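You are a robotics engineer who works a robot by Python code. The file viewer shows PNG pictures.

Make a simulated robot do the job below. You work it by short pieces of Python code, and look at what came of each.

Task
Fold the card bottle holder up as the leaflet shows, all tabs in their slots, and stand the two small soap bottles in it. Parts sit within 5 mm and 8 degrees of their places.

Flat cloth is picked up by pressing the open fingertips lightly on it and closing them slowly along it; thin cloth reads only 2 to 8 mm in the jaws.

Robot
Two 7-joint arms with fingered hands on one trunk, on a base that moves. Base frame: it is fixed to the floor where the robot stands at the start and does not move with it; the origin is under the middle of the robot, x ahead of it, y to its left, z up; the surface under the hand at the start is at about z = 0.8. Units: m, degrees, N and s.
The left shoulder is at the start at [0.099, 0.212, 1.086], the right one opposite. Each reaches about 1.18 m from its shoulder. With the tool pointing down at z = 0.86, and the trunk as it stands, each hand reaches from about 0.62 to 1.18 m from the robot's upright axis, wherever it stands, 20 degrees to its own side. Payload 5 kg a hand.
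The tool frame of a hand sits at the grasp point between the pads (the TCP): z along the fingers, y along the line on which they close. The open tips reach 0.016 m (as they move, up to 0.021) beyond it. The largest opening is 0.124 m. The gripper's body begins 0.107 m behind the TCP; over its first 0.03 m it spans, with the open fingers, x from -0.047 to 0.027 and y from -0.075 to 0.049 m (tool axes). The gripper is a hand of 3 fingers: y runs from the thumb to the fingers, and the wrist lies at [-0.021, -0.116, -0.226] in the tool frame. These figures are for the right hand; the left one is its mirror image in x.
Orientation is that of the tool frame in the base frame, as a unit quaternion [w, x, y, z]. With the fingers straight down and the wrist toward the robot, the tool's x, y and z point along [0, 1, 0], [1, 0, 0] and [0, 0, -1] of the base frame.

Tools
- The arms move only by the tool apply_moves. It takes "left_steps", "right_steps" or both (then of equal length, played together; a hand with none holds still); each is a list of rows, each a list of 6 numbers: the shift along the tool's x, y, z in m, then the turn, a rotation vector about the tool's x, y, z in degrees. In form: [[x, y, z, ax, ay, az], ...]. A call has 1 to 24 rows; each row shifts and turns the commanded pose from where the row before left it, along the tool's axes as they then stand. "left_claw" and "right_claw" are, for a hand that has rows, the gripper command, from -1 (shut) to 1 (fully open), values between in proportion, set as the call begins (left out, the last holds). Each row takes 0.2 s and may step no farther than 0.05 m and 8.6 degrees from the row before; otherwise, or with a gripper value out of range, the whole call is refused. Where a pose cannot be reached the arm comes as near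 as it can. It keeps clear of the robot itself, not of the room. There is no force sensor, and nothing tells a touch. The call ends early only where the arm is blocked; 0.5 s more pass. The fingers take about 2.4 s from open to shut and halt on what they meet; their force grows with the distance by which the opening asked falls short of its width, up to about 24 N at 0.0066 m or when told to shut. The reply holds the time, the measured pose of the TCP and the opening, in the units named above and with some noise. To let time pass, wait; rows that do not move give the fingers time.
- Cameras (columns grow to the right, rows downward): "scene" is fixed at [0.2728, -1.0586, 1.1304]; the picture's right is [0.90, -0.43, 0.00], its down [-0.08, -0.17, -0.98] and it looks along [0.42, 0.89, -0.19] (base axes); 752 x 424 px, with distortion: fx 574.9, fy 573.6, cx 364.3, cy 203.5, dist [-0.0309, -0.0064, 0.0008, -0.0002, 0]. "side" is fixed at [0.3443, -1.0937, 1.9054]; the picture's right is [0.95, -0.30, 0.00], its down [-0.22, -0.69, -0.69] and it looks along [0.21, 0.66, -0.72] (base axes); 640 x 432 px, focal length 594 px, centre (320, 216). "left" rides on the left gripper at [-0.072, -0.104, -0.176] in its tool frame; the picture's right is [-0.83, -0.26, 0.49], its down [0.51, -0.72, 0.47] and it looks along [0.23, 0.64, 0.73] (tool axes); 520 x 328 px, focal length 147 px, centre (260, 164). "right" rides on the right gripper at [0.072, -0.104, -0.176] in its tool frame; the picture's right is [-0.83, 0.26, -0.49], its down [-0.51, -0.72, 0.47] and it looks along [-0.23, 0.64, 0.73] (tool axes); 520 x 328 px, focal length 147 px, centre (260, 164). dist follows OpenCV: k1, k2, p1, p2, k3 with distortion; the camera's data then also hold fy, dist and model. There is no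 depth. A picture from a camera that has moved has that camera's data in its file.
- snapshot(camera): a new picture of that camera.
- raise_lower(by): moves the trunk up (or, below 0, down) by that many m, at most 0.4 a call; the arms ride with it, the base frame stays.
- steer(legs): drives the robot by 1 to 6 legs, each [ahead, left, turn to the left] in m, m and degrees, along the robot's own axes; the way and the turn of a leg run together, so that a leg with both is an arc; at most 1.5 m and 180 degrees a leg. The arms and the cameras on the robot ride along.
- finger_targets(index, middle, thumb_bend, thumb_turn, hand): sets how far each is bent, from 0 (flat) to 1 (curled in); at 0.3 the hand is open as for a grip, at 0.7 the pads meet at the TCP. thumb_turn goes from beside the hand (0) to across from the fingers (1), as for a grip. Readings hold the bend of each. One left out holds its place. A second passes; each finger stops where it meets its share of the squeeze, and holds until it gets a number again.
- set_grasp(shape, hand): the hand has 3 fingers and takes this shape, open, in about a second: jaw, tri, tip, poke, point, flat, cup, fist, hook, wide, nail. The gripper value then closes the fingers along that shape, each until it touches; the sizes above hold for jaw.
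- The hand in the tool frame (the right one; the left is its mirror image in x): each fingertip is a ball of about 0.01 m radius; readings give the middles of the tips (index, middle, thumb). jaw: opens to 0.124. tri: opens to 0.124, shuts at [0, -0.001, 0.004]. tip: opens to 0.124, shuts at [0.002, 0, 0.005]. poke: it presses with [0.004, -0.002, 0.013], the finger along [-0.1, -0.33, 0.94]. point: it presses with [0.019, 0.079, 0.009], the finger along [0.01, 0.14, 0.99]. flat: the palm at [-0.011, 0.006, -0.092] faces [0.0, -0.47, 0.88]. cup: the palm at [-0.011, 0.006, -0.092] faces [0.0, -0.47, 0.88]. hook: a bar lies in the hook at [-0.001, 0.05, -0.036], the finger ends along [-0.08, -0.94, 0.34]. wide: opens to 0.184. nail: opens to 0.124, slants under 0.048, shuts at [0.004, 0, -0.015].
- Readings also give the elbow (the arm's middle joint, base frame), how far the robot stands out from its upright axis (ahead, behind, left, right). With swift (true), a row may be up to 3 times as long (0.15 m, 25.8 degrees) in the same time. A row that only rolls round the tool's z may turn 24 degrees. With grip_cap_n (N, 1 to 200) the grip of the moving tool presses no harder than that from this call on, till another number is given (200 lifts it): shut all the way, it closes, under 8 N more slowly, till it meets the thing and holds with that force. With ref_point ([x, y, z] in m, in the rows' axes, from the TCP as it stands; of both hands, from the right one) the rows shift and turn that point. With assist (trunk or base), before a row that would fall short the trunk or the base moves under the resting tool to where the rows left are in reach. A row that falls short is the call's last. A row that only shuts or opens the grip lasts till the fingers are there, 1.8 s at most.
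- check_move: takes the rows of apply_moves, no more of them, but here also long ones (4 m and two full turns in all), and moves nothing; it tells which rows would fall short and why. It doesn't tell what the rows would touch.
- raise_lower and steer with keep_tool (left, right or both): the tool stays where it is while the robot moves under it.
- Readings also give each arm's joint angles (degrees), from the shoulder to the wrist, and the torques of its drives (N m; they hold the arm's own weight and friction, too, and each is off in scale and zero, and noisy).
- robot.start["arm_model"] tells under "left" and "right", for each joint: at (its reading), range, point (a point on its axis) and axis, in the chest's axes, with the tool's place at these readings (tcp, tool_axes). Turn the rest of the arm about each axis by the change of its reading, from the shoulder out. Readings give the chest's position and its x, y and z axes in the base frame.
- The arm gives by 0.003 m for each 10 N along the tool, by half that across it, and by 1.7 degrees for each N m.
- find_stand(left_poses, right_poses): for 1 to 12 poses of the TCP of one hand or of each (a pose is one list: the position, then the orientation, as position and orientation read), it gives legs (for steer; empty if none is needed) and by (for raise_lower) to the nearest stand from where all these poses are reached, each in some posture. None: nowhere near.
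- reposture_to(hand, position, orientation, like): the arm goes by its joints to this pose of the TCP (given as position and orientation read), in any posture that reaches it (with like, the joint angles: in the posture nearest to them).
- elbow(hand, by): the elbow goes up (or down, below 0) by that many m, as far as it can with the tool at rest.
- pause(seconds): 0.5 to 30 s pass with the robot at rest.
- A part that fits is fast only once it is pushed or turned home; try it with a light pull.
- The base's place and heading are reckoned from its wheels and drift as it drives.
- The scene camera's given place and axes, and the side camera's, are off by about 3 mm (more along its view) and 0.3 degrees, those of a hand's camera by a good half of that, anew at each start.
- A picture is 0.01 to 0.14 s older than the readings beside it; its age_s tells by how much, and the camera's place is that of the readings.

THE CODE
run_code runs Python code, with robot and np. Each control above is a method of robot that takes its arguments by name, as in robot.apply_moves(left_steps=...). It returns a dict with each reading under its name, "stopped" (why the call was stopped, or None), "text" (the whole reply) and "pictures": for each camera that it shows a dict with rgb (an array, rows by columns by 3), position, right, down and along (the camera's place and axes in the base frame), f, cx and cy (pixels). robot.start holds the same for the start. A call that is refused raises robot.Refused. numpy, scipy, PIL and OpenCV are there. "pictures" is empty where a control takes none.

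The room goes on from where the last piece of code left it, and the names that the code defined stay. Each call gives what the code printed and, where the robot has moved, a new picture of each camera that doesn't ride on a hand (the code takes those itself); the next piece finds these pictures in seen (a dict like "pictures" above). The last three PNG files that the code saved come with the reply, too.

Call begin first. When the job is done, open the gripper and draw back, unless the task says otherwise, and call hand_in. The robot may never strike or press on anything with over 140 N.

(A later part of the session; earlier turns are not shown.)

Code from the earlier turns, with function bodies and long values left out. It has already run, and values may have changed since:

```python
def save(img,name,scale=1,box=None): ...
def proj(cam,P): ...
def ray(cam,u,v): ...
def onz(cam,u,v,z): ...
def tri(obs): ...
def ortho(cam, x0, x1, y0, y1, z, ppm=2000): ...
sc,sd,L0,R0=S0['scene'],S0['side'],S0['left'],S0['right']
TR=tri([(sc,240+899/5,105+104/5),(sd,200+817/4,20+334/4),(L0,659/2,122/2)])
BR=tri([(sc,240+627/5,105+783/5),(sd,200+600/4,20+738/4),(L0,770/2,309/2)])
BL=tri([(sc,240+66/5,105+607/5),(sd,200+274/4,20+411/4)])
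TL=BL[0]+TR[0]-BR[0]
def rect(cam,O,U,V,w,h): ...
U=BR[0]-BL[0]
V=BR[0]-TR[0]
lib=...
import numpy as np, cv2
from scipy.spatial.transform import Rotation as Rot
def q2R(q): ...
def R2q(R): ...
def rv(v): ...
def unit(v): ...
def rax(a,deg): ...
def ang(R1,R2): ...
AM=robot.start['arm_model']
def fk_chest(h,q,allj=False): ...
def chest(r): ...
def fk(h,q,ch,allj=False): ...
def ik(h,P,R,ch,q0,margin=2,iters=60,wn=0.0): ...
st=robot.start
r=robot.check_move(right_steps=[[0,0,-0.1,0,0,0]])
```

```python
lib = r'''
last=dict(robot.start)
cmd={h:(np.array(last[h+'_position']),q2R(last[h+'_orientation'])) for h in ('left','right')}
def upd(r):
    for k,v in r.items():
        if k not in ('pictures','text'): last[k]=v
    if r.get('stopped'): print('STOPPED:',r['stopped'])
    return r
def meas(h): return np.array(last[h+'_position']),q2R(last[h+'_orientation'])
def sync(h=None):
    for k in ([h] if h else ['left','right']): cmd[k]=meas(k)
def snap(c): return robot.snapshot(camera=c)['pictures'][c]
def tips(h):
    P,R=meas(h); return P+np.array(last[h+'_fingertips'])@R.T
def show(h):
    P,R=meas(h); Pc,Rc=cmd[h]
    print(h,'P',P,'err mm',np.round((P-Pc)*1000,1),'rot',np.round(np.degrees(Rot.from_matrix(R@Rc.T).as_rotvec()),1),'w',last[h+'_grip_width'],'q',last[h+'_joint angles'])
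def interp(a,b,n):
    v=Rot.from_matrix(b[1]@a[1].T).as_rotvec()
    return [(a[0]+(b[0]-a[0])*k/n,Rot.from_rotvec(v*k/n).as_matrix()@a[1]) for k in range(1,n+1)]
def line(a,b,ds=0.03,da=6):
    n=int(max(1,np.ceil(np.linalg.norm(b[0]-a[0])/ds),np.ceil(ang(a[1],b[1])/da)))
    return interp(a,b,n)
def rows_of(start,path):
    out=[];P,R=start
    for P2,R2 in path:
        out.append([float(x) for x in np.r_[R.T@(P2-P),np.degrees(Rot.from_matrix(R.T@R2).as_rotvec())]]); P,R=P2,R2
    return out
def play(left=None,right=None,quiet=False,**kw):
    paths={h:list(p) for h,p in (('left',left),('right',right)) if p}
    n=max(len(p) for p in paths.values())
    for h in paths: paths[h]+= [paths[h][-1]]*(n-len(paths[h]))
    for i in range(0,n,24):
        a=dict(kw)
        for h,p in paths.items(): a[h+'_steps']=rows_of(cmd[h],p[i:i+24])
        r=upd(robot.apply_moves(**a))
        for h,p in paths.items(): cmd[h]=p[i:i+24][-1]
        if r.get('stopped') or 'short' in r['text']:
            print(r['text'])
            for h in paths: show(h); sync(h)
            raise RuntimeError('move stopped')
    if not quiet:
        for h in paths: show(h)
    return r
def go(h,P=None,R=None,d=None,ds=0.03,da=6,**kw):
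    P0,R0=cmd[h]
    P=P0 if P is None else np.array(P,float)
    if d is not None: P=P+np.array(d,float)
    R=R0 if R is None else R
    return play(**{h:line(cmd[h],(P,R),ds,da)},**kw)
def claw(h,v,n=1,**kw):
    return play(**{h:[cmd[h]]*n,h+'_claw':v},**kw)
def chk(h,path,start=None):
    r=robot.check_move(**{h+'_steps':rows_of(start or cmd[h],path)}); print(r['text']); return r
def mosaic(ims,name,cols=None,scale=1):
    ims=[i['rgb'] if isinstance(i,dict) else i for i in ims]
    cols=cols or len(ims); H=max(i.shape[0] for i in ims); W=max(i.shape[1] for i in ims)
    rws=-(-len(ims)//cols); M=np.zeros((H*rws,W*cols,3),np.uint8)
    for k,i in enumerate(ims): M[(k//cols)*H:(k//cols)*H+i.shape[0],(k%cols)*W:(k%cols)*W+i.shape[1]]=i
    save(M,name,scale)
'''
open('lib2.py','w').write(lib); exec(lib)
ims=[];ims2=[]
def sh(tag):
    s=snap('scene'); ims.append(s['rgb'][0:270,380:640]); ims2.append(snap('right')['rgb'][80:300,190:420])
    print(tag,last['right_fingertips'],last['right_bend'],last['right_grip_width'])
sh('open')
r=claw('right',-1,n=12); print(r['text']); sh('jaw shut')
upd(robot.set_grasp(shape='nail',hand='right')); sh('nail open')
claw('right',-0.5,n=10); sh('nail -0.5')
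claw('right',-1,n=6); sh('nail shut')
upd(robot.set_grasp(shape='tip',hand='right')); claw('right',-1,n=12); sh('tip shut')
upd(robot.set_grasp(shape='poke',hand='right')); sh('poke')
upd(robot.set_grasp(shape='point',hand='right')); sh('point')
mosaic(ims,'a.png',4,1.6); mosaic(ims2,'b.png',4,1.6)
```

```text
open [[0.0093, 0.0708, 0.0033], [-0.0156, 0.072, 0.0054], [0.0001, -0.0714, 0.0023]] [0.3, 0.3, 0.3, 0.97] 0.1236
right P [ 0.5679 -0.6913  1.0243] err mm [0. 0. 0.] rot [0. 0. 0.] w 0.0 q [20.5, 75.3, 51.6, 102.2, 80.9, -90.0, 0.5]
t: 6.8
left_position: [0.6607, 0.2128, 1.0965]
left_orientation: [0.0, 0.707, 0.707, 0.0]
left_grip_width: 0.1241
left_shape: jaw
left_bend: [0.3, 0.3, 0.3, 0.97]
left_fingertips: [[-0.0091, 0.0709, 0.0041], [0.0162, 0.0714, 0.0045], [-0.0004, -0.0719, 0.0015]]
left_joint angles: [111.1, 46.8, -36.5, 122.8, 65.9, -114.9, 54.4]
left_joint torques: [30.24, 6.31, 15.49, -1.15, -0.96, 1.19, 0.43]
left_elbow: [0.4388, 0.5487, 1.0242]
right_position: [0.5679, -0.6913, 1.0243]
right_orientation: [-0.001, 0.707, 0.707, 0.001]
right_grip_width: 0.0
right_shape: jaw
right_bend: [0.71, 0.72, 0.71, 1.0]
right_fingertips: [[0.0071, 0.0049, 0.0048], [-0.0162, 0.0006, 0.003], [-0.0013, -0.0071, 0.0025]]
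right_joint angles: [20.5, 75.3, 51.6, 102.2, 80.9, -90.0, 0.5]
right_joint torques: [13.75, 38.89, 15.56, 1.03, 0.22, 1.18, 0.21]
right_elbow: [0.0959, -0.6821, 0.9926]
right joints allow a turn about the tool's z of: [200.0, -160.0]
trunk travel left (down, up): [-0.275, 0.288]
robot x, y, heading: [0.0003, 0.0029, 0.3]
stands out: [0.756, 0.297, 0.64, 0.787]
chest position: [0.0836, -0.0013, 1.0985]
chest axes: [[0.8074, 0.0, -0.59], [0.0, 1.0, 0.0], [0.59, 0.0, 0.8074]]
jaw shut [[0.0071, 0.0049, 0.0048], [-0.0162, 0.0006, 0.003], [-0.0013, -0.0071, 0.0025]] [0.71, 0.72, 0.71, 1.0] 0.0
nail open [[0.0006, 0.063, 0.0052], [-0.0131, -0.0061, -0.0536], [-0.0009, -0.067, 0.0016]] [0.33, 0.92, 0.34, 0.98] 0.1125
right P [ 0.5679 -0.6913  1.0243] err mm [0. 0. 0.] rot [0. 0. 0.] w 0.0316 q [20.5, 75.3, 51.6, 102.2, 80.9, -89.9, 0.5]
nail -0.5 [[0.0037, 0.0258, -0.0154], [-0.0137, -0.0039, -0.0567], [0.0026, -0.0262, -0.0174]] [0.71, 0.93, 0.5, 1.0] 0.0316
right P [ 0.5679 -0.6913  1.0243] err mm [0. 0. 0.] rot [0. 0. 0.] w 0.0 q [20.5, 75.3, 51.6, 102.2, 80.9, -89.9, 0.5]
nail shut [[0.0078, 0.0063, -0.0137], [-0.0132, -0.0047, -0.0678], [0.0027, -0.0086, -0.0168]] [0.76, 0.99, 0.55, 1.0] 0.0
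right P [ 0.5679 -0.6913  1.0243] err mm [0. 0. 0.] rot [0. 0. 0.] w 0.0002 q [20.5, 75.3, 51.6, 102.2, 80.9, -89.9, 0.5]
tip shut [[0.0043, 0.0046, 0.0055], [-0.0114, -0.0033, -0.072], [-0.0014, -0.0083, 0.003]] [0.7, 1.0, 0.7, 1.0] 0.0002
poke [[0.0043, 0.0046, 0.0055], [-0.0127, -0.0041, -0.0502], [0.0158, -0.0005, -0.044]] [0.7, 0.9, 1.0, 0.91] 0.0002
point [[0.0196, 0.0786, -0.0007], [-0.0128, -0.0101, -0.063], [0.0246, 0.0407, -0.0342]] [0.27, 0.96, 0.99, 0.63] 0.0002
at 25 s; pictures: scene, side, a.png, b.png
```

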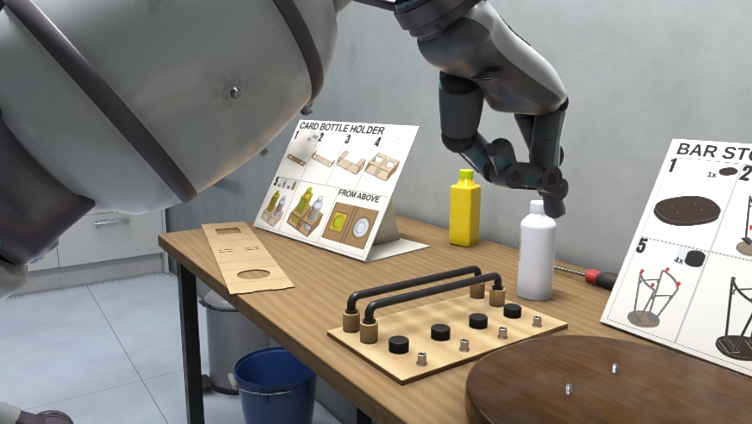

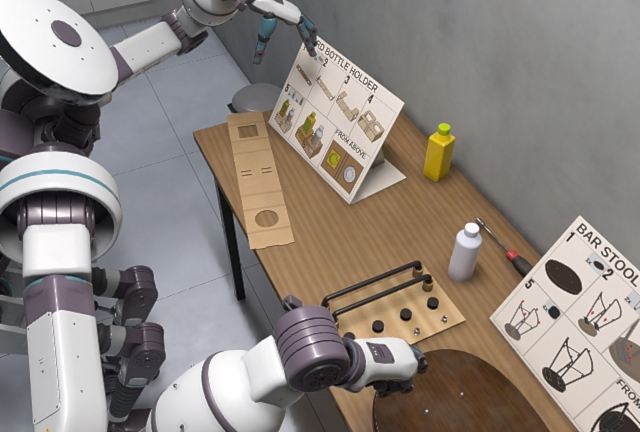

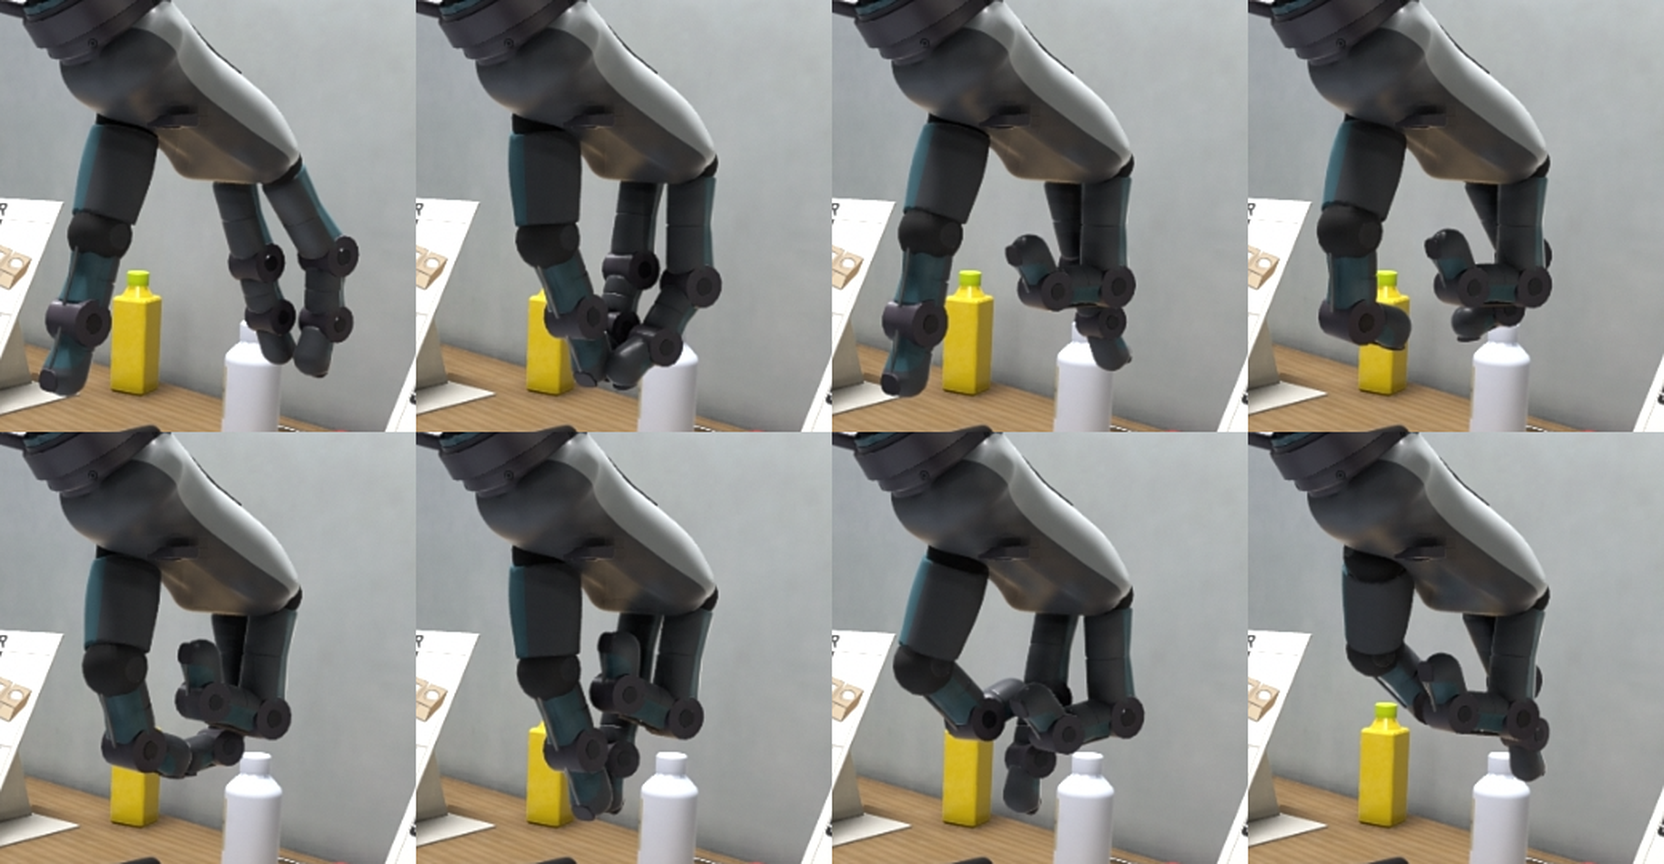

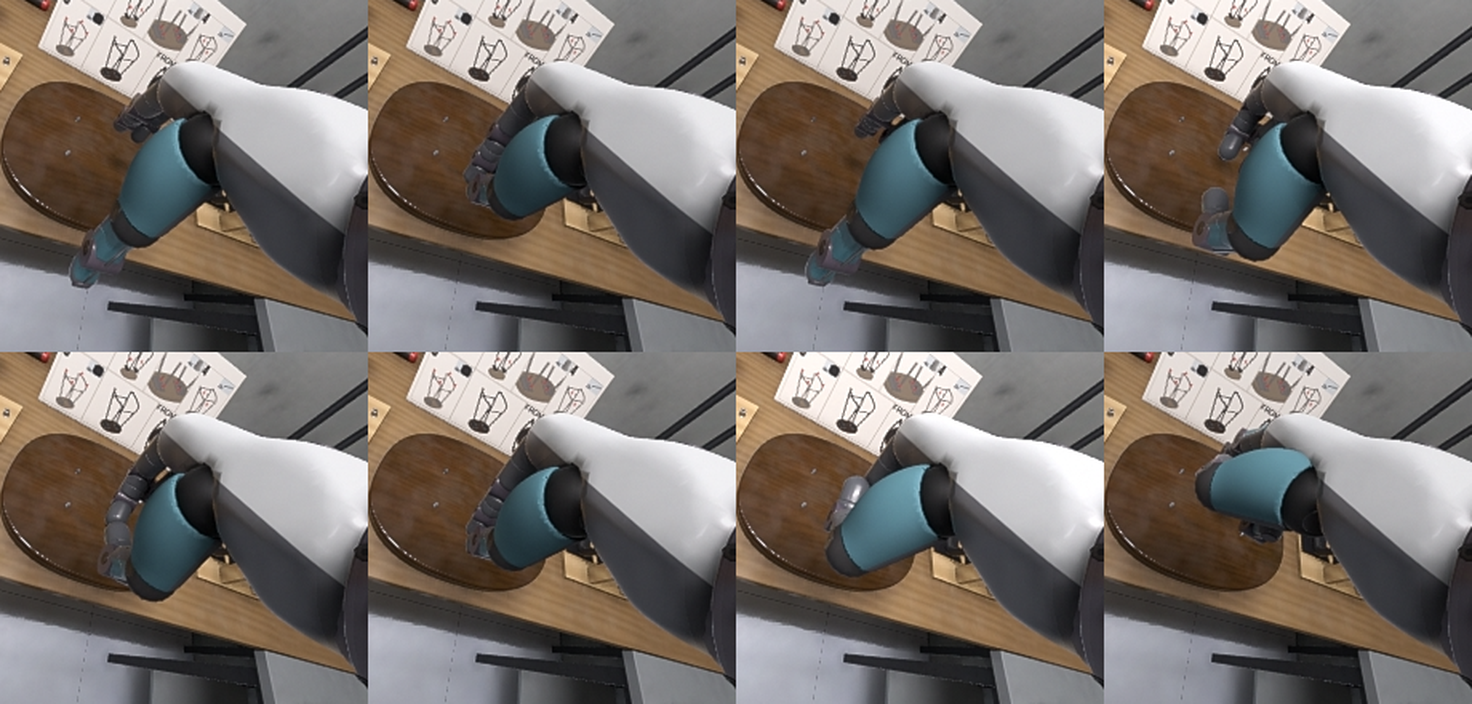

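```python
ims=[];ims2=[]
def sh(tag):
    s=snap('scene'); ims.append(s['rgb'][0:270,380:700]); ims2.append(snap('right')['rgb'][40:280,170:420])
    print(tag,last['right_fingertips'],last['right_bend'],last['right_grip_width'])
for b in (0.2,0.1,0.0):
    upd(robot.finger_targets(index=b,hand='right')); sh(b)
upd(robot.finger_targets(thumb_bend=0.3,thumb_turn=0.0,hand='right')); upd(robot.pause(seconds=1)); sh('thumb aside')
upd(robot.set_grasp(shape='flat',hand='right')); upd(robot.pause(seconds=1)); sh('flat')
upd(robot.set_grasp(shape='cup',hand='right')); sh('cup')
mosaic(ims,'a.png',3,1.6); mosaic(ims2,'b.png',3,1.6)
```

```text
0.2 [[0.0105, 0.088, -0.0046], [-0.0125, -0.0088, -0.0693], [0.0244, 0.0369, -0.0318]] [0.21, 1.0, 1.0, 0.86] 0.0442
0.1 [[0.0131, 0.1055, -0.0149], [-0.0125, -0.0088, -0.0693], [0.0244, 0.0369, -0.0318]] [0.09, 1.0, 1.0, 0.86] 0.0556
0.0 [[0.016, 0.1181, -0.0302], [-0.0125, -0.0088, -0.0693], [0.0244, 0.0369, -0.0318]] [0.0, 1.0, 1.0, 0.86] 0.0668
thumb aside [[0.0155, 0.1193, -0.0304], [-0.0125, -0.0088, -0.0693], [0.0763, -0.0708, -0.018]] [0.0, 1.0, 0.3, 0.57] 0.1844
flat [[0.0155, 0.1193, -0.0304], [-0.0153, 0.1309, -0.0246], [0.0506, 0.0692, -0.0567]] [0.0, 0.0, 0.7, 0.0] 0.0
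cup [[0.0256, 0.1191, -0.0311], [-0.0134, 0.1366, -0.0294], [0.0653, 0.0538, -0.0441]] [0.0, 0.0, 0.33, 0.17] 0.06
at 34 s; pictures: scene, side, a.png, b.png
```

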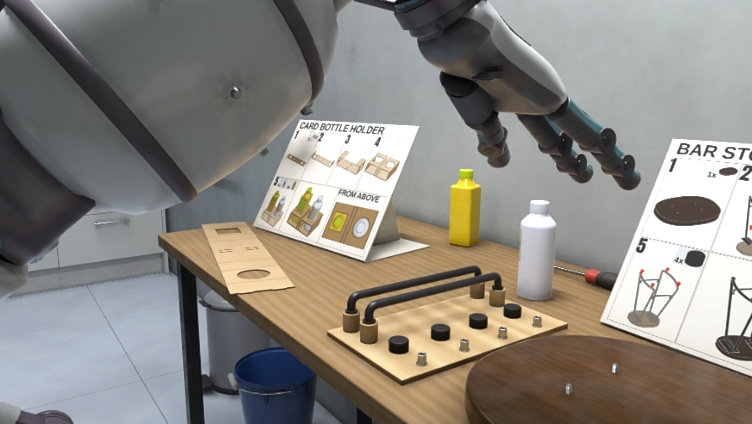

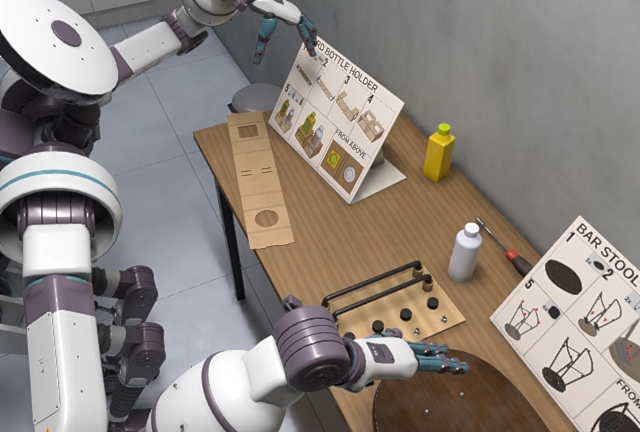

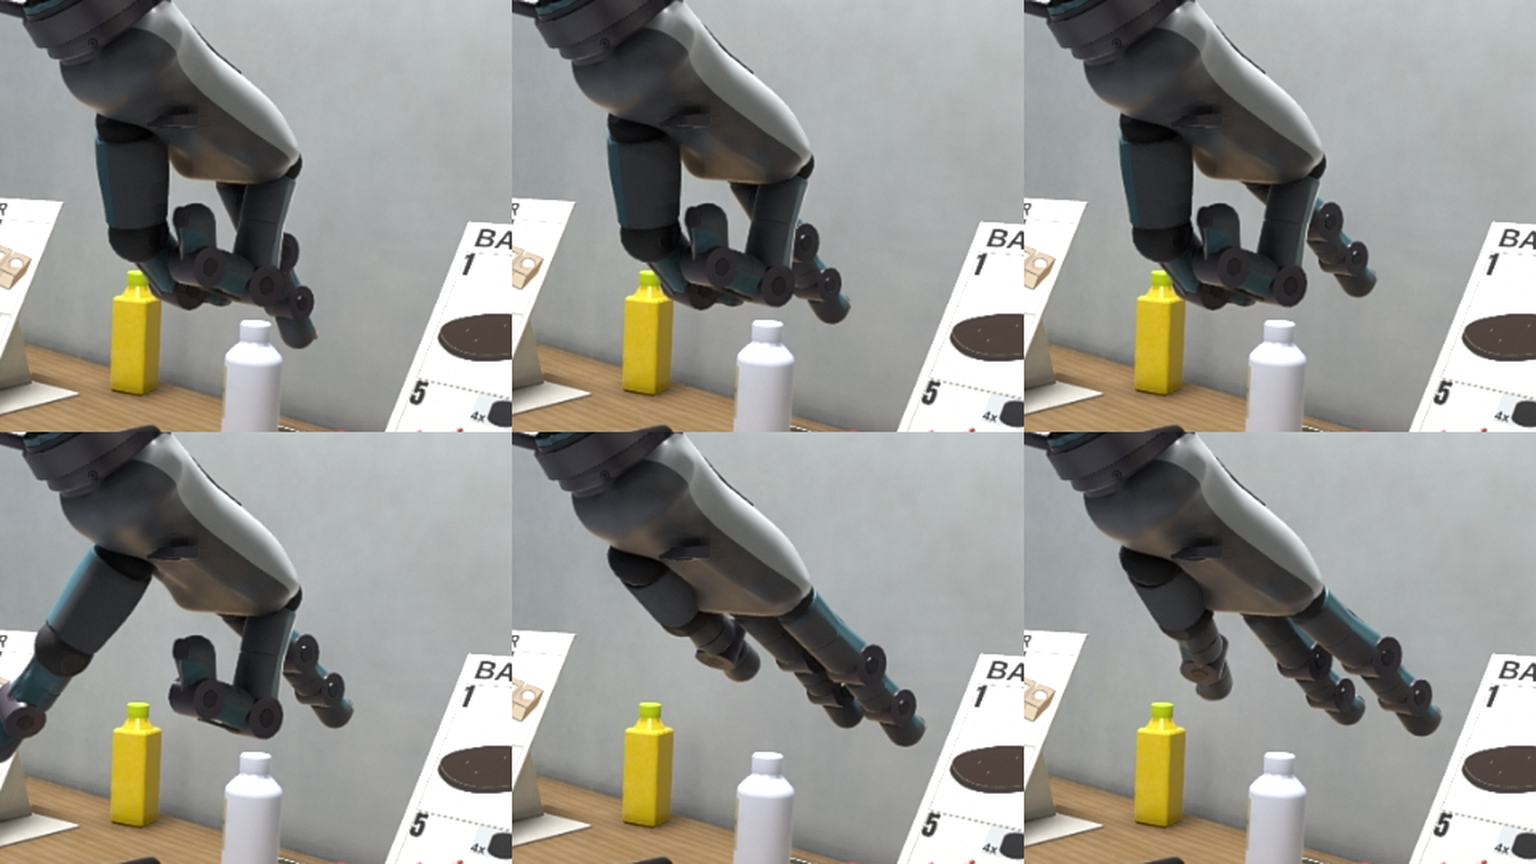

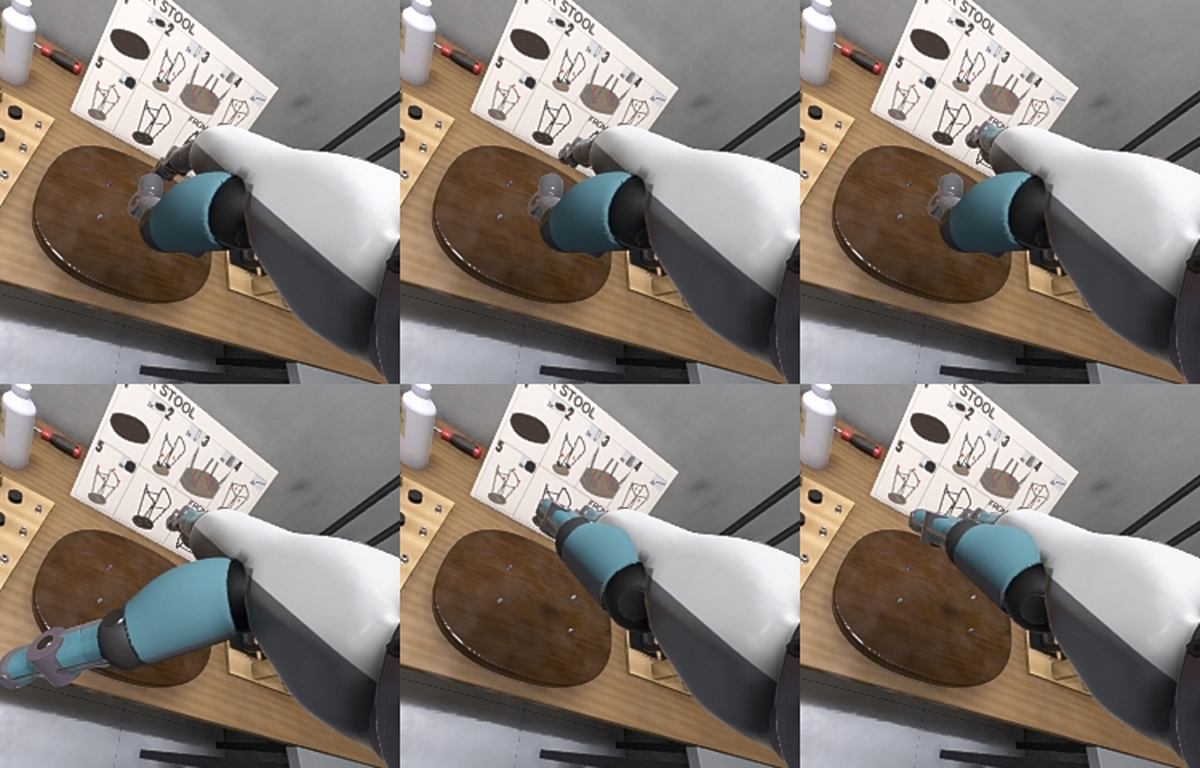

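```python
Rdown=np.array([[0,1,0],[1,0,0],[0,0,-1.]])
go('right',P=[0.5679,-0.6913,1.06],R=rv([0,0,-36])@Rdown)
def toolview(cam,h,x=0.0,ppm=2200,yr=(-0.17,0.16),zr=(-0.23,0.04)):
    P,R=meas(h)
    O=P+R@np.array([x,yr[0],zr[0]]);U=R[:,1]*(yr[1]-yr[0]);V=R[:,2]*(zr[1]-zr[0])
    im=rect(cam,O,U,V,int((yr[1]-yr[0])*ppm),int((zr[1]-zr[0])*ppm)).copy()
    im=(255*(im/255.)**0.6).astype(np.uint8)
    for y in np.arange(-0.16,0.161,0.02):
        u=int((y-yr[0])*ppm); cv2.line(im,(u,0),(u,im.shape[0]),(255,0,0) if abs(y)<1e-6 else (0,90,255),1); cv2.putText(im,'%d'%round(y*1000),(u,12),0,0.35,(255,255,0))
    for z in np.arange(-0.22,0.04,0.02):
        v=int((z-zr[0])*ppm); cv2.line(im,(0,v),(im.shape[1],v),(255,0,0) if abs(z)<1e-6 else (0,90,255),1); cv2.putText(im,'%d'%round(z*1000),(0,v),0,0.35,(255,255,0))
    for t in last[h+'_fingertips']: cv2.circle(im,(int((t[1]-yr[0])*ppm),int((t[2]-zr[0])*ppm)),int(0.01*ppm),(0,255,0),1)
    return im
ims=[]
def sh(tag):
    upd(robot.pause(seconds=1)); ims.append(toolview(snap('scene'),'right')); print(tag,last['right_fingertips'],last['right_bend'],last['right_grip_width'])
upd(robot.set_grasp(shape='flat',hand='right')); sh('flat')
upd(robot.set_grasp(shape='jaw',hand='right')); sh('jaw')
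claw('right',-0.7,n=10); sh('jaw -0.7')
upd(robot.set_grasp(shape='poke',hand='right')); upd(robot.pause(seconds=1)); sh('poke')
mosaic(ims,'a.png',2)
```

```text
right P [ 0.568  -0.6911  1.0616] err mm [0.1 0.2 1.6] rot [ 0.1 -0.1  0.3] w 0.0598 q [19.8, 80.2, 51.3, 108.5, 64.3, -98.4, 38.4]
flat [[0.0165, 0.1151, -0.0256], [-0.0148, 0.128, -0.0195], [0.0523, 0.0693, -0.0577]] [0.02, 0.0, 0.33, 0.0] 0.0
jaw [[0.0089, 0.0713, 0.0038], [-0.015, 0.0725, 0.0051], [0.0006, -0.0732, 0.0016]] [0.31, 0.3, 0.3, 0.97] 0.1214
right P [ 0.5678 -0.6909  1.0619] err mm [-0.1  0.4  1.9] rot [-0.1 -0.2 -0.2] w 0.0172 q [19.8, 80.2, 51.4, 108.7, 64.1, -98.6, 38.7]
jaw -0.7 [[0.0078, 0.0182, 0.0052], [-0.016, 0.0197, 0.0052], [0.0001, -0.0207, 0.0044]] [0.64, 0.64, 0.65, 1.0] 0.0172
poke [[0.0035, 0.0014, 0.0048], [-0.013, -0.0042, -0.0554], [0.0084, -0.0032, -0.0489]] [0.71, 0.93, 1.0, 1.0] 0.0
at 48 s; pictures: scene, side, a.png
```

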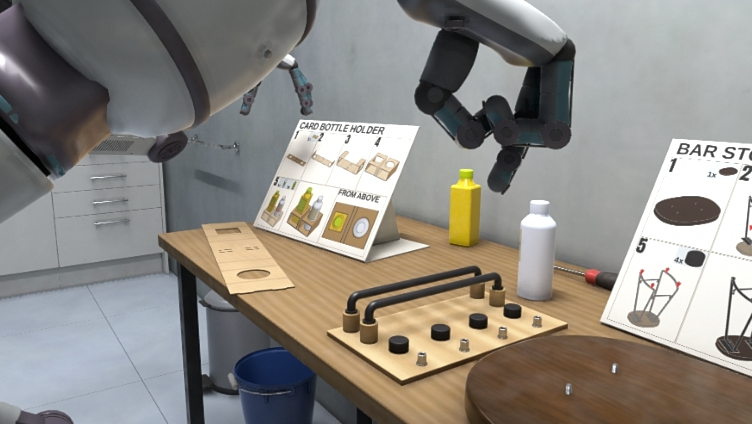

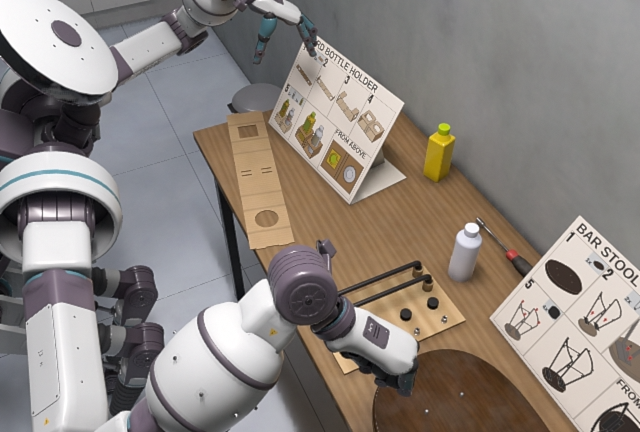

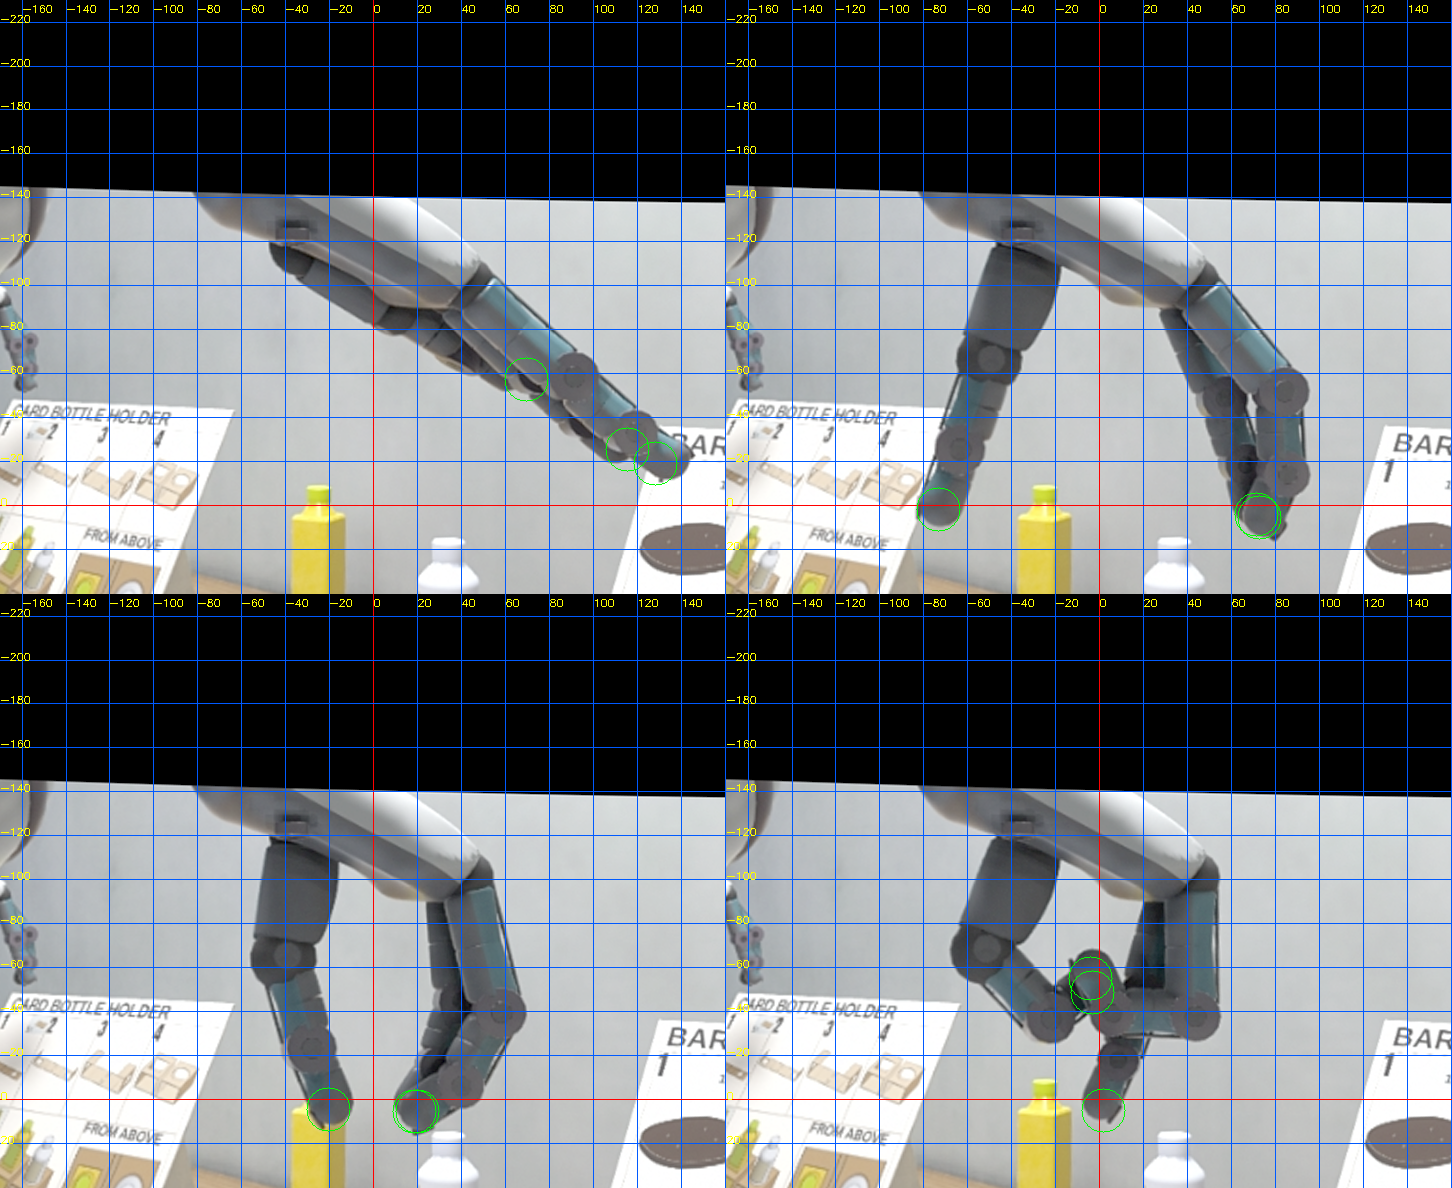

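```python
def frame(a_t,a_w,b_t,b_w):
    # rotation taking tool vector a_t to a_w exactly, and b_t as near as possible to b_w
    def B(a,b):
        a=unit(a); b=np.asarray(b,float); b=unit(b-a*(a@b)); return np.stack([a,b,np.cross(a,b)],1)
    return B(a_w,b_w)@B(a_t,b_t).T
def simpath(h,path,q0=None,ch=None,verbose=False):
    q=np.array(q0 if q0 is not None else last[h+'_joint angles'],float); ch=ch or chest(last); out=[]
    for P,R in path:
        q,e=ik(h,P,R,ch,q); out.append(np.r_[q,e*1000])
    return np.array(out)
Rl=frame([0,0.6,0.8],[0,0.05,-1],[1,0,0],[-0.9,0.35,0])
Pw=np.array([0.38,-0.70,1.30])
Pt=Pw-Rl@np.array([-0.021,-0.116,-0.226])
print(Pt)
path=line(cmd['right'],(Pt,Rl))
print(simpath('right',path)[::3])
chk('right',path)
```

```text
[ 0.3449 -0.7197  1.0483]
[[  19.9794   78.9839   52.523   108.4345   66.0004  -99.5078   32.0046    0.0018]
 [  20.4213   77.1006   55.615   106.8494   72.1009 -103.2785   13.3882    0.0011]
 [  20.4121   76.1553   58.0029  105.2714   77.7803 -108.4329   -3.6423    0.0008]
 [  14.3317   76.349    64.0829  104.2361   83.8027 -113.      -19.1364    0.0077]
 [ -13.6872   77.347    86.7286  104.1615   92.3276 -113.      -33.9757    0.0109]
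 [ -41.745    75.3558  108.7123  105.3069   99.1286 -112.9592  -49.606     0.0016]
 [ -60.5869   70.9749  121.4843  107.758   103.6153 -112.9389  -66.0399    0.001 ]]
every row is in reach
right fingertips at the last pose, as now bent (base frame): [[0.34, -0.72, 1.045], [0.368, -0.699, 1.097], [0.347, -0.695, 1.092]]
at 48 s; pictures: scene, side
```

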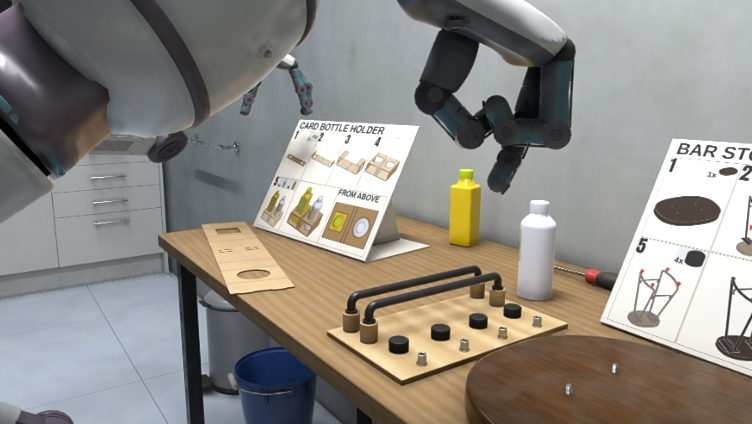

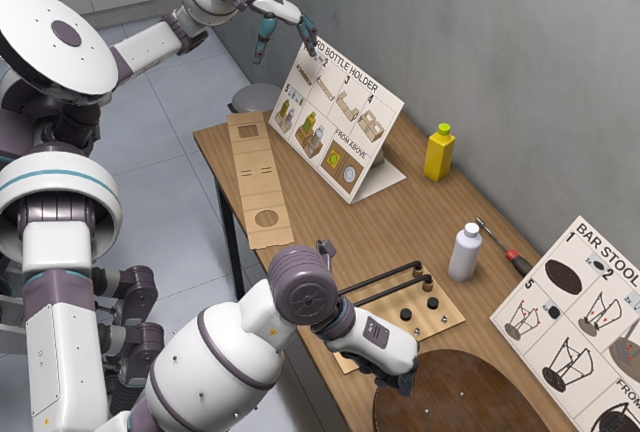

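```python
for k in range(4):
    t0=last['t']
    r=upd(robot.steer(legs=[[-0.09,0,0]]))
    print(k,round(last['t']-t0,2),last['robot x, y, heading'],r['stopped'])
    if r['stopped']: print(r['text']); break
sync(); show('left'); show('right')
mosaic([snap('left'),snap('right')],'a.png',2,1.5)
```

```text
0 1.8 [-0.0921, -0.0018, 0.3] None
1 1.7 [-0.1721, -0.0041, 0.1] None
2 1.8 [-0.2663, 0.004, -0.3] None
3 1.7 [-0.3496, 0.0019, -0.1] None
left P [0.3079 0.2126 1.0956] err mm [0. 0. 0.] rot [0. 0. 0.] w 0.1237 q [111.1, 46.8, -36.5, 122.8, 65.9, -114.9, 54.4]
right P [ 0.2157 -0.6912  1.0618] err mm [0. 0. 0.] rot [0. 0. 0.] w 0.0 q [19.8, 80.2, 51.4, 108.7, 64.1, -98.6, 38.7]
at 55 s; pictures: scene, side, a.png
```

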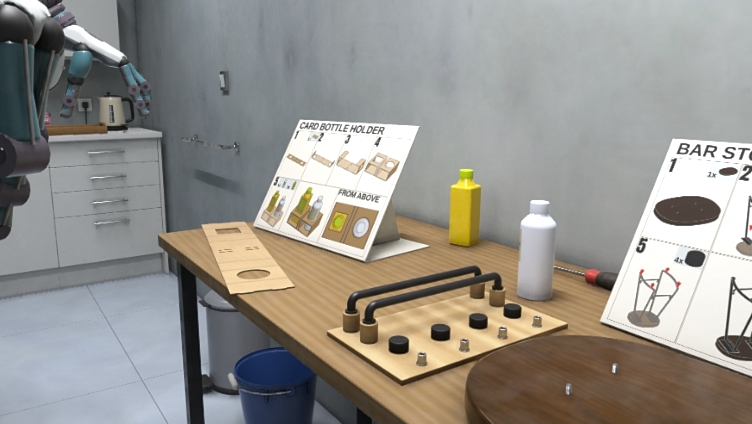

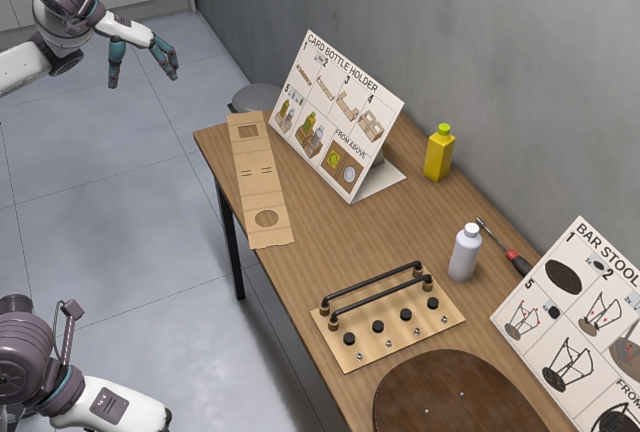

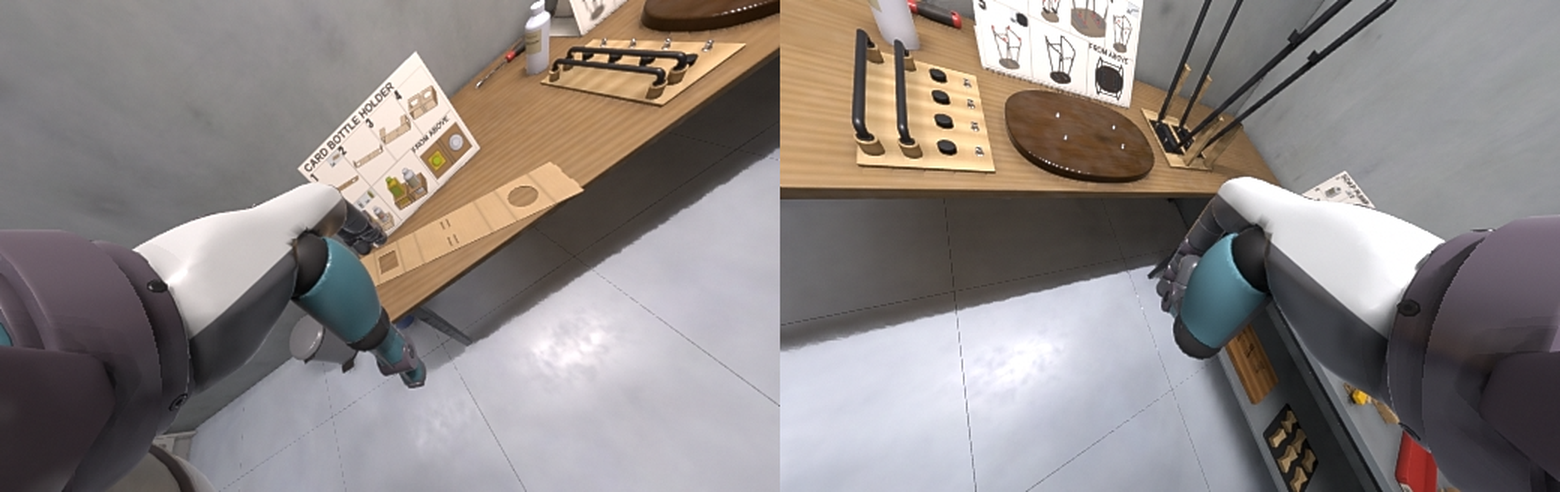

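```python
r=upd(robot.steer(legs=[[0,0,7.3]])); print(last['robot x, y, heading']); sync()
L1=snap('left'); R1=snap('right')
save(ortho(L1,0.3,0.9,-0.45,0.55,0.803,1200),'o2.png')
a=np.radians(7.3); ed=np.array([np.cos(a),np.sin(a),0]); el=np.array([-np.sin(a),np.cos(a),0]); ez=np.array([0,0,1.])
UF=unit([0,0.77,0.64]); NF=unit([0,-0.64,0.77])   # finger direction, palm normal (tool frame)
def fdir(yaw,pitch):  # yaw to the left from ed, pitch down
    y,p=np.radians([yaw,pitch]); return np.cos(p)*(np.cos(y)*ed+np.sin(y)*el)-np.sin(p)*ez
def fR(yaw,pitch,roll=0):
    d=fdir(yaw,pitch); return rax(d,roll)@frame(UF,d,NF,-ez)
def iks(h,P,R,ch=None,n=30,seed=0):
    ch=ch or chest(last); rg=np.array(AM[h]['range']); rs=np.random.RandomState(seed); out=[]
    for i in range(n):
        q,e=ik(h,P,R,ch,rg[:,0]+(rg[:,1]-rg[:,0])*rs.uniform(.1,.9,7))
        if e<1e-3: out.append(np.r_[q,np.min(np.minimum(q-rg[:,0],rg[:,1]-q)),fk(h,q,ch,True)[2][3]])
    out=np.array(out)
    return out[np.argsort(-out[:,7])] if len(out) else out
C=np.array([0.47,0.09,0.81])
for h,sg in (('right',1),('left',-1)):
  for nm,s,yaw,pit in (('push',-0.25,0,0),('hold',0.11,45,25)):
    R=fR(yaw*sg,pit); P=C+el*s*sg-R@np.array([0.016*sg,0.119,-0.03])
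    o=iks(h,P,R); print(h,nm); print(np.round(o[:4],2))
```

```text
[-0.351, -0.0012, 7.4]
right push
[[ 36.27   1.26  11.05 121.46  15.55 -46.19 -12.37  22.54  -0.19  -0.21   0.61]
 [ 34.58  18.12   0.29 121.46   5.93 -42.73  13.25  22.54  -0.19  -0.34   0.63]
 [ 34.87  25.41  -4.53 121.46   1.15 -42.24  24.83  22.54  -0.18  -0.4    0.65]
 [ 36.63  35.72 -12.19 121.46  -5.73 -42.69  41.42  22.54  -0.16  -0.46   0.69]]
right hold
[[ 84.25  37.03 -55.13 110.34  47.88 -55.8   16.06  33.66   0.11  -0.42   0.83]
 [ 72.99  28.15 -38.92 110.34  44.57 -65.9    5.03  33.66   0.08  -0.37   0.76]
 [103.86  43.2  -80.5  110.34  48.73 -42.73  31.31  33.66   0.15  -0.45   0.95]
 [ 76.63  31.7  -44.42 110.34  45.99 -62.28   9.01  33.66   0.09  -0.39   0.78]]
left push
[[ 34.84  15.45  -1.43 122.14   2.38 -43.73  13.79  21.86  -0.27   0.35   0.62]
 [ 41.1   41.95 -22.18 122.15 -13.24 -46.64  54.99  21.85  -0.26   0.54   0.73]
 [ 95.53  64.47 -93.03 122.15 -23.26 -60.38 103.52  21.85  -0.13   0.66   0.96]
 [ 51.14  53.58 -38.28 122.15 -18.67 -50.65  73.46  21.85  -0.22   0.6    0.8 ]]
left hold
[[ 72.87  24.87 -39.02 109.71  41.69 -67.32   5.75  34.29  -0.02   0.44   0.75]
 [ 75.16  27.26 -42.51 109.71  42.72 -65.04   8.5   34.29  -0.01   0.45   0.76]
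 [102.91  40.35 -79.39 109.71  46.51 -44.76  33.11  34.29   0.04   0.55   0.94]
 [ 78.05  29.84 -46.72 109.72  43.77 -62.38  11.65  34.28  -0.01   0.47   0.78]]
at 56 s; pictures: scene, side, o2.png
```

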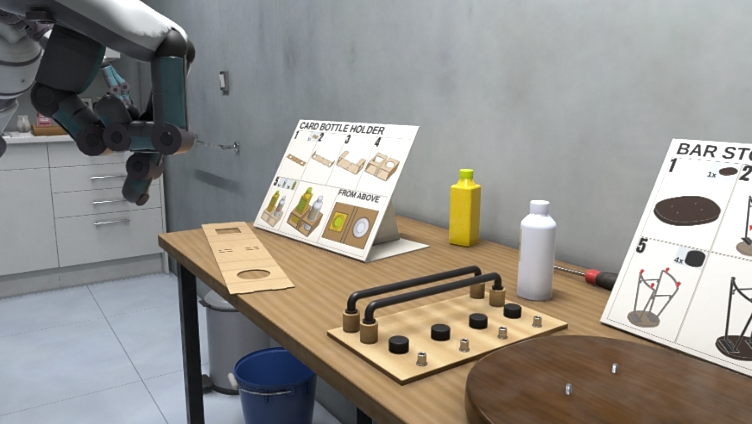

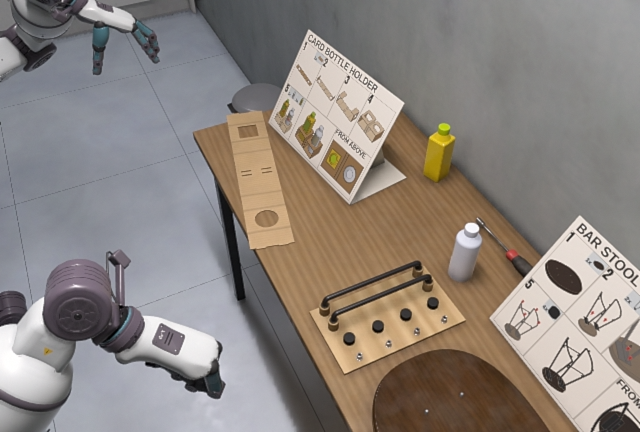

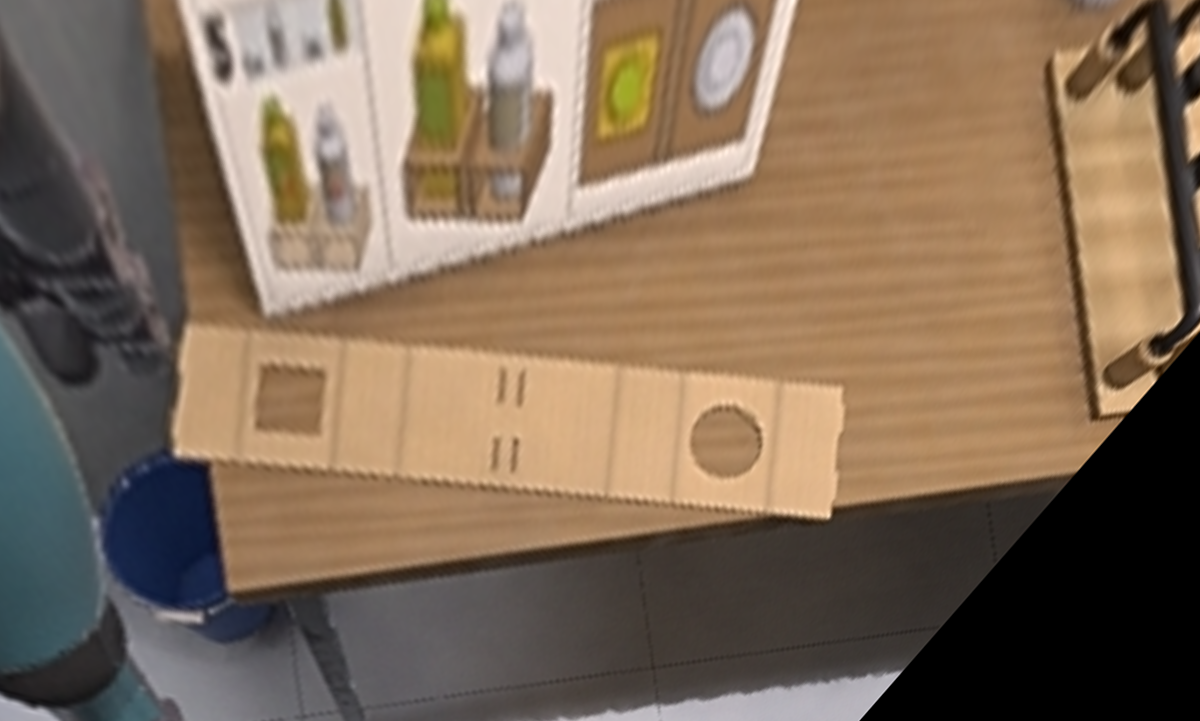

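```python
SG={'right':1,'left':-1}
upd(robot.set_grasp(shape='flat',hand='right')); upd(robot.set_grasp(shape='flat',hand='left')); upd(robot.pause(seconds=1.5))
print(last['left_fingertips'],last['right_fingertips'],last['left_bend'],last['right_bend'])
def tipoff(h,i): return np.array(last[h+'_fingertips'][i])
def tpose(h,i,p,R): return (np.array(p,float)-R@tipoff(h,i),R)
tl=tpose('left',1,[0.50,0.25,0.90],fR(-15,40))
tr=tpose('right',1,[0.50,-0.04,0.90],fR(15,40))
pl=line(cmd['left'],tl); pr=line(cmd['right'],tr)
print(np.round(simpath('left',pl)[::2],1)); print(np.round(simpath('right',pr)[::3],1))
chk('left',pl); chk('right',[tr])
```

```text
[[-0.0166, 0.1187, -0.0305], [0.016, 0.1289, -0.0202], [-0.0512, 0.0684, -0.0584]] [[0.0156, 0.1161, -0.0256], [-0.0149, 0.1318, -0.0241], [0.051, 0.0701, -0.0578]] [0.0, 0.0, 0.7, 0.0] [0.01, 0.0, 0.7, 0.0]
[[ 108.9   47.   -38.1  123.    64.2 -111.4   53.1    0. ]
 [ 103.8   47.2  -40.2  122.6   60.4 -104.9   49.4    0. ]
 [  99.2   46.9  -42.4  121.    56.9  -98.3   45.4    0. ]
 [  95.2   46.   -44.8  118.4   53.7  -91.8   41.2    0. ]]
[[ 19.3  80.4  50.  111.   65.3 -97.2  39.8   0. ]
 [ 17.8  82.9  45.3 117.4  68.7 -91.4  43.9   0. ]
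 [ 15.3  88.5  40.2 122.2  71.3 -82.8  48.5   0. ]
 [ 10.7  97.5  36.6 125.3  72.8 -71.7  53.8   0. ]
 [  3.5 108.2  36.4 126.7  72.4 -60.7  59.3   0. ]
 [ -4.6 118.7  38.9 126.2  70.3 -52.   64.2   0. ]
 [-12.1 128.5  42.5 123.8  67.7 -45.8  67.6   0. ]]
every row is in reach
left fingertips at the last pose, as now bent (base frame): [[0.486, 0.221, 0.91], [0.5, 0.25, 0.9], [0.432, 0.193, 0.938]]
every row is in reach
right fingertips at the last pose, as now bent (base frame): [[0.474, -0.017, 0.902], [0.499, -0.04, 0.9], [0.417, -0.003, 0.934]]
at 60 s; pictures: scene, side
```

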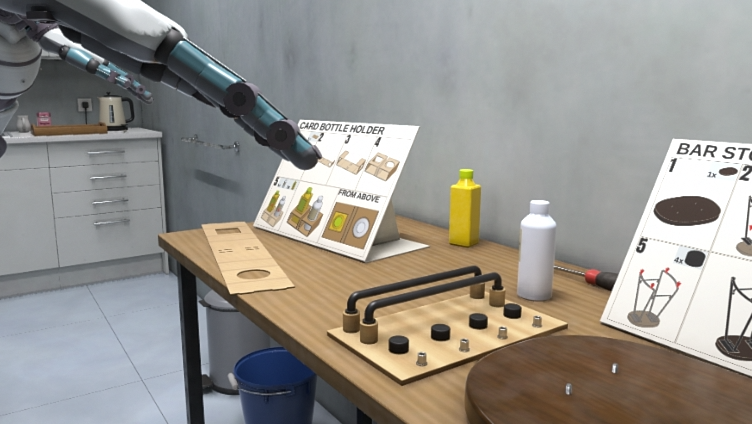

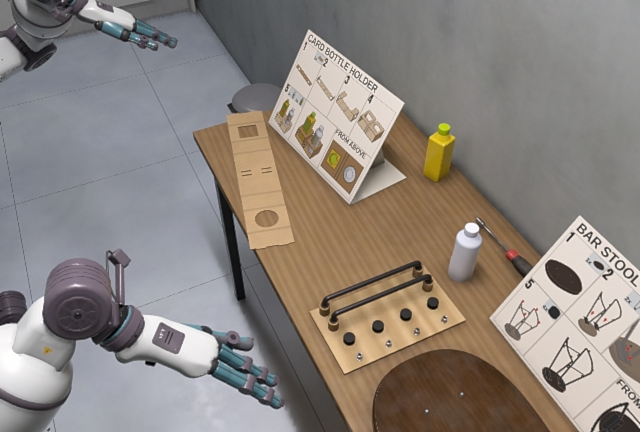

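```python
tr0=tpose('right',1,[0.42,-0.22,1.02],fR(10,35))
q,e=ik('right',*tr0,chest(last),[85,42,-40,120,55,-88,35]); print(q,e)
q0=np.array(last['right_joint angles'])
for t in np.linspace(0,1,8):
    P,R,pts,_=fk('right',q0+(q-q0)*t,chest(last),True); print(np.round(P+R@tipoff('right',1),3),np.round(pts[3],3),np.round(pts[5],3))
```

```text
[ 77.1367  72.6463 -16.9596 133.8329  70.3389 -85.2682  38.6046] 1.4388041511364337e-06
[ 0.405 -0.69   1.088] [-0.162 -0.669  1.029] [ 0.185 -0.576  1.288]
[ 0.423 -0.634  1.071] [-0.152 -0.666  1.017] [ 0.191 -0.543  1.27 ]
[ 0.438 -0.572  1.057] [-0.139 -0.662  1.006] [ 0.195 -0.507  1.253]
[ 0.449 -0.505  1.045] [-0.123 -0.657  0.998] [ 0.197 -0.468  1.238]
[ 0.453 -0.435  1.037] [-0.106 -0.651  0.992] [ 0.196 -0.427  1.226]
[ 0.45  -0.362  1.03 ] [-0.087 -0.645  0.989] [ 0.192 -0.386  1.216]
[ 0.439 -0.29   1.025] [-0.067 -0.638  0.99 ] [ 0.183 -0.345  1.208]
[ 0.42 -0.22  1.02] [-0.046 -0.631  0.994] [ 0.171 -0.304  1.2  ]
at 60 s; pictures: none, as the robot has not moved
```

```python
def repost(h,pose,like):
    r=upd(robot.reposture_to(hand=h,position=[float(x) for x in pose[0]],orientation=R2q(pose[1]),like=[float(x) for x in like]))
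    cmd[h]=pose; show(h); return r
repost('right',tr0,q)
play(left=line(cmd['left'],tl),right=line(cmd['right'],tr))
L1=snap('left');R1=snap('right')
save(L1,'l.png',2);save(R1,'r.png',2)
print(last['chest position'],last['left_elbow'],last['right_elbow'])
```

```text
right P [ 0.2922 -0.2438  0.9849] err mm [ 0.1  0.4 -0.2] rot [-0.3  0.  -0.1] w 0.0 q [78.7, 73.2, -18.7, 133.9, 70.4, -84.9, 39.2]
left P [0.371  0.2535 0.8786] err mm [ 1.   2.1 -1.8] rot [-0.  -0.1  0.2] w 0.119 q [99.4, 49.1, -54.1, 116.7, 55.1, -83.9, 42.4]
right P [ 0.3733 -0.0758  0.875 ] err mm [ 1.   0.5 -1.5] rot [-0.1 -0.1 -0. ] w 0.0 q [87.3, 45.8, -39.6, 122.5, 50.9, -92.4, 38.7]
[-0.2707, 0.0108, 1.0982] [-0.0168, 0.604, 0.9551] [0.1015, -0.4845, 0.8869]
at 66 s; pictures: scene, side, l.png, r.png
```

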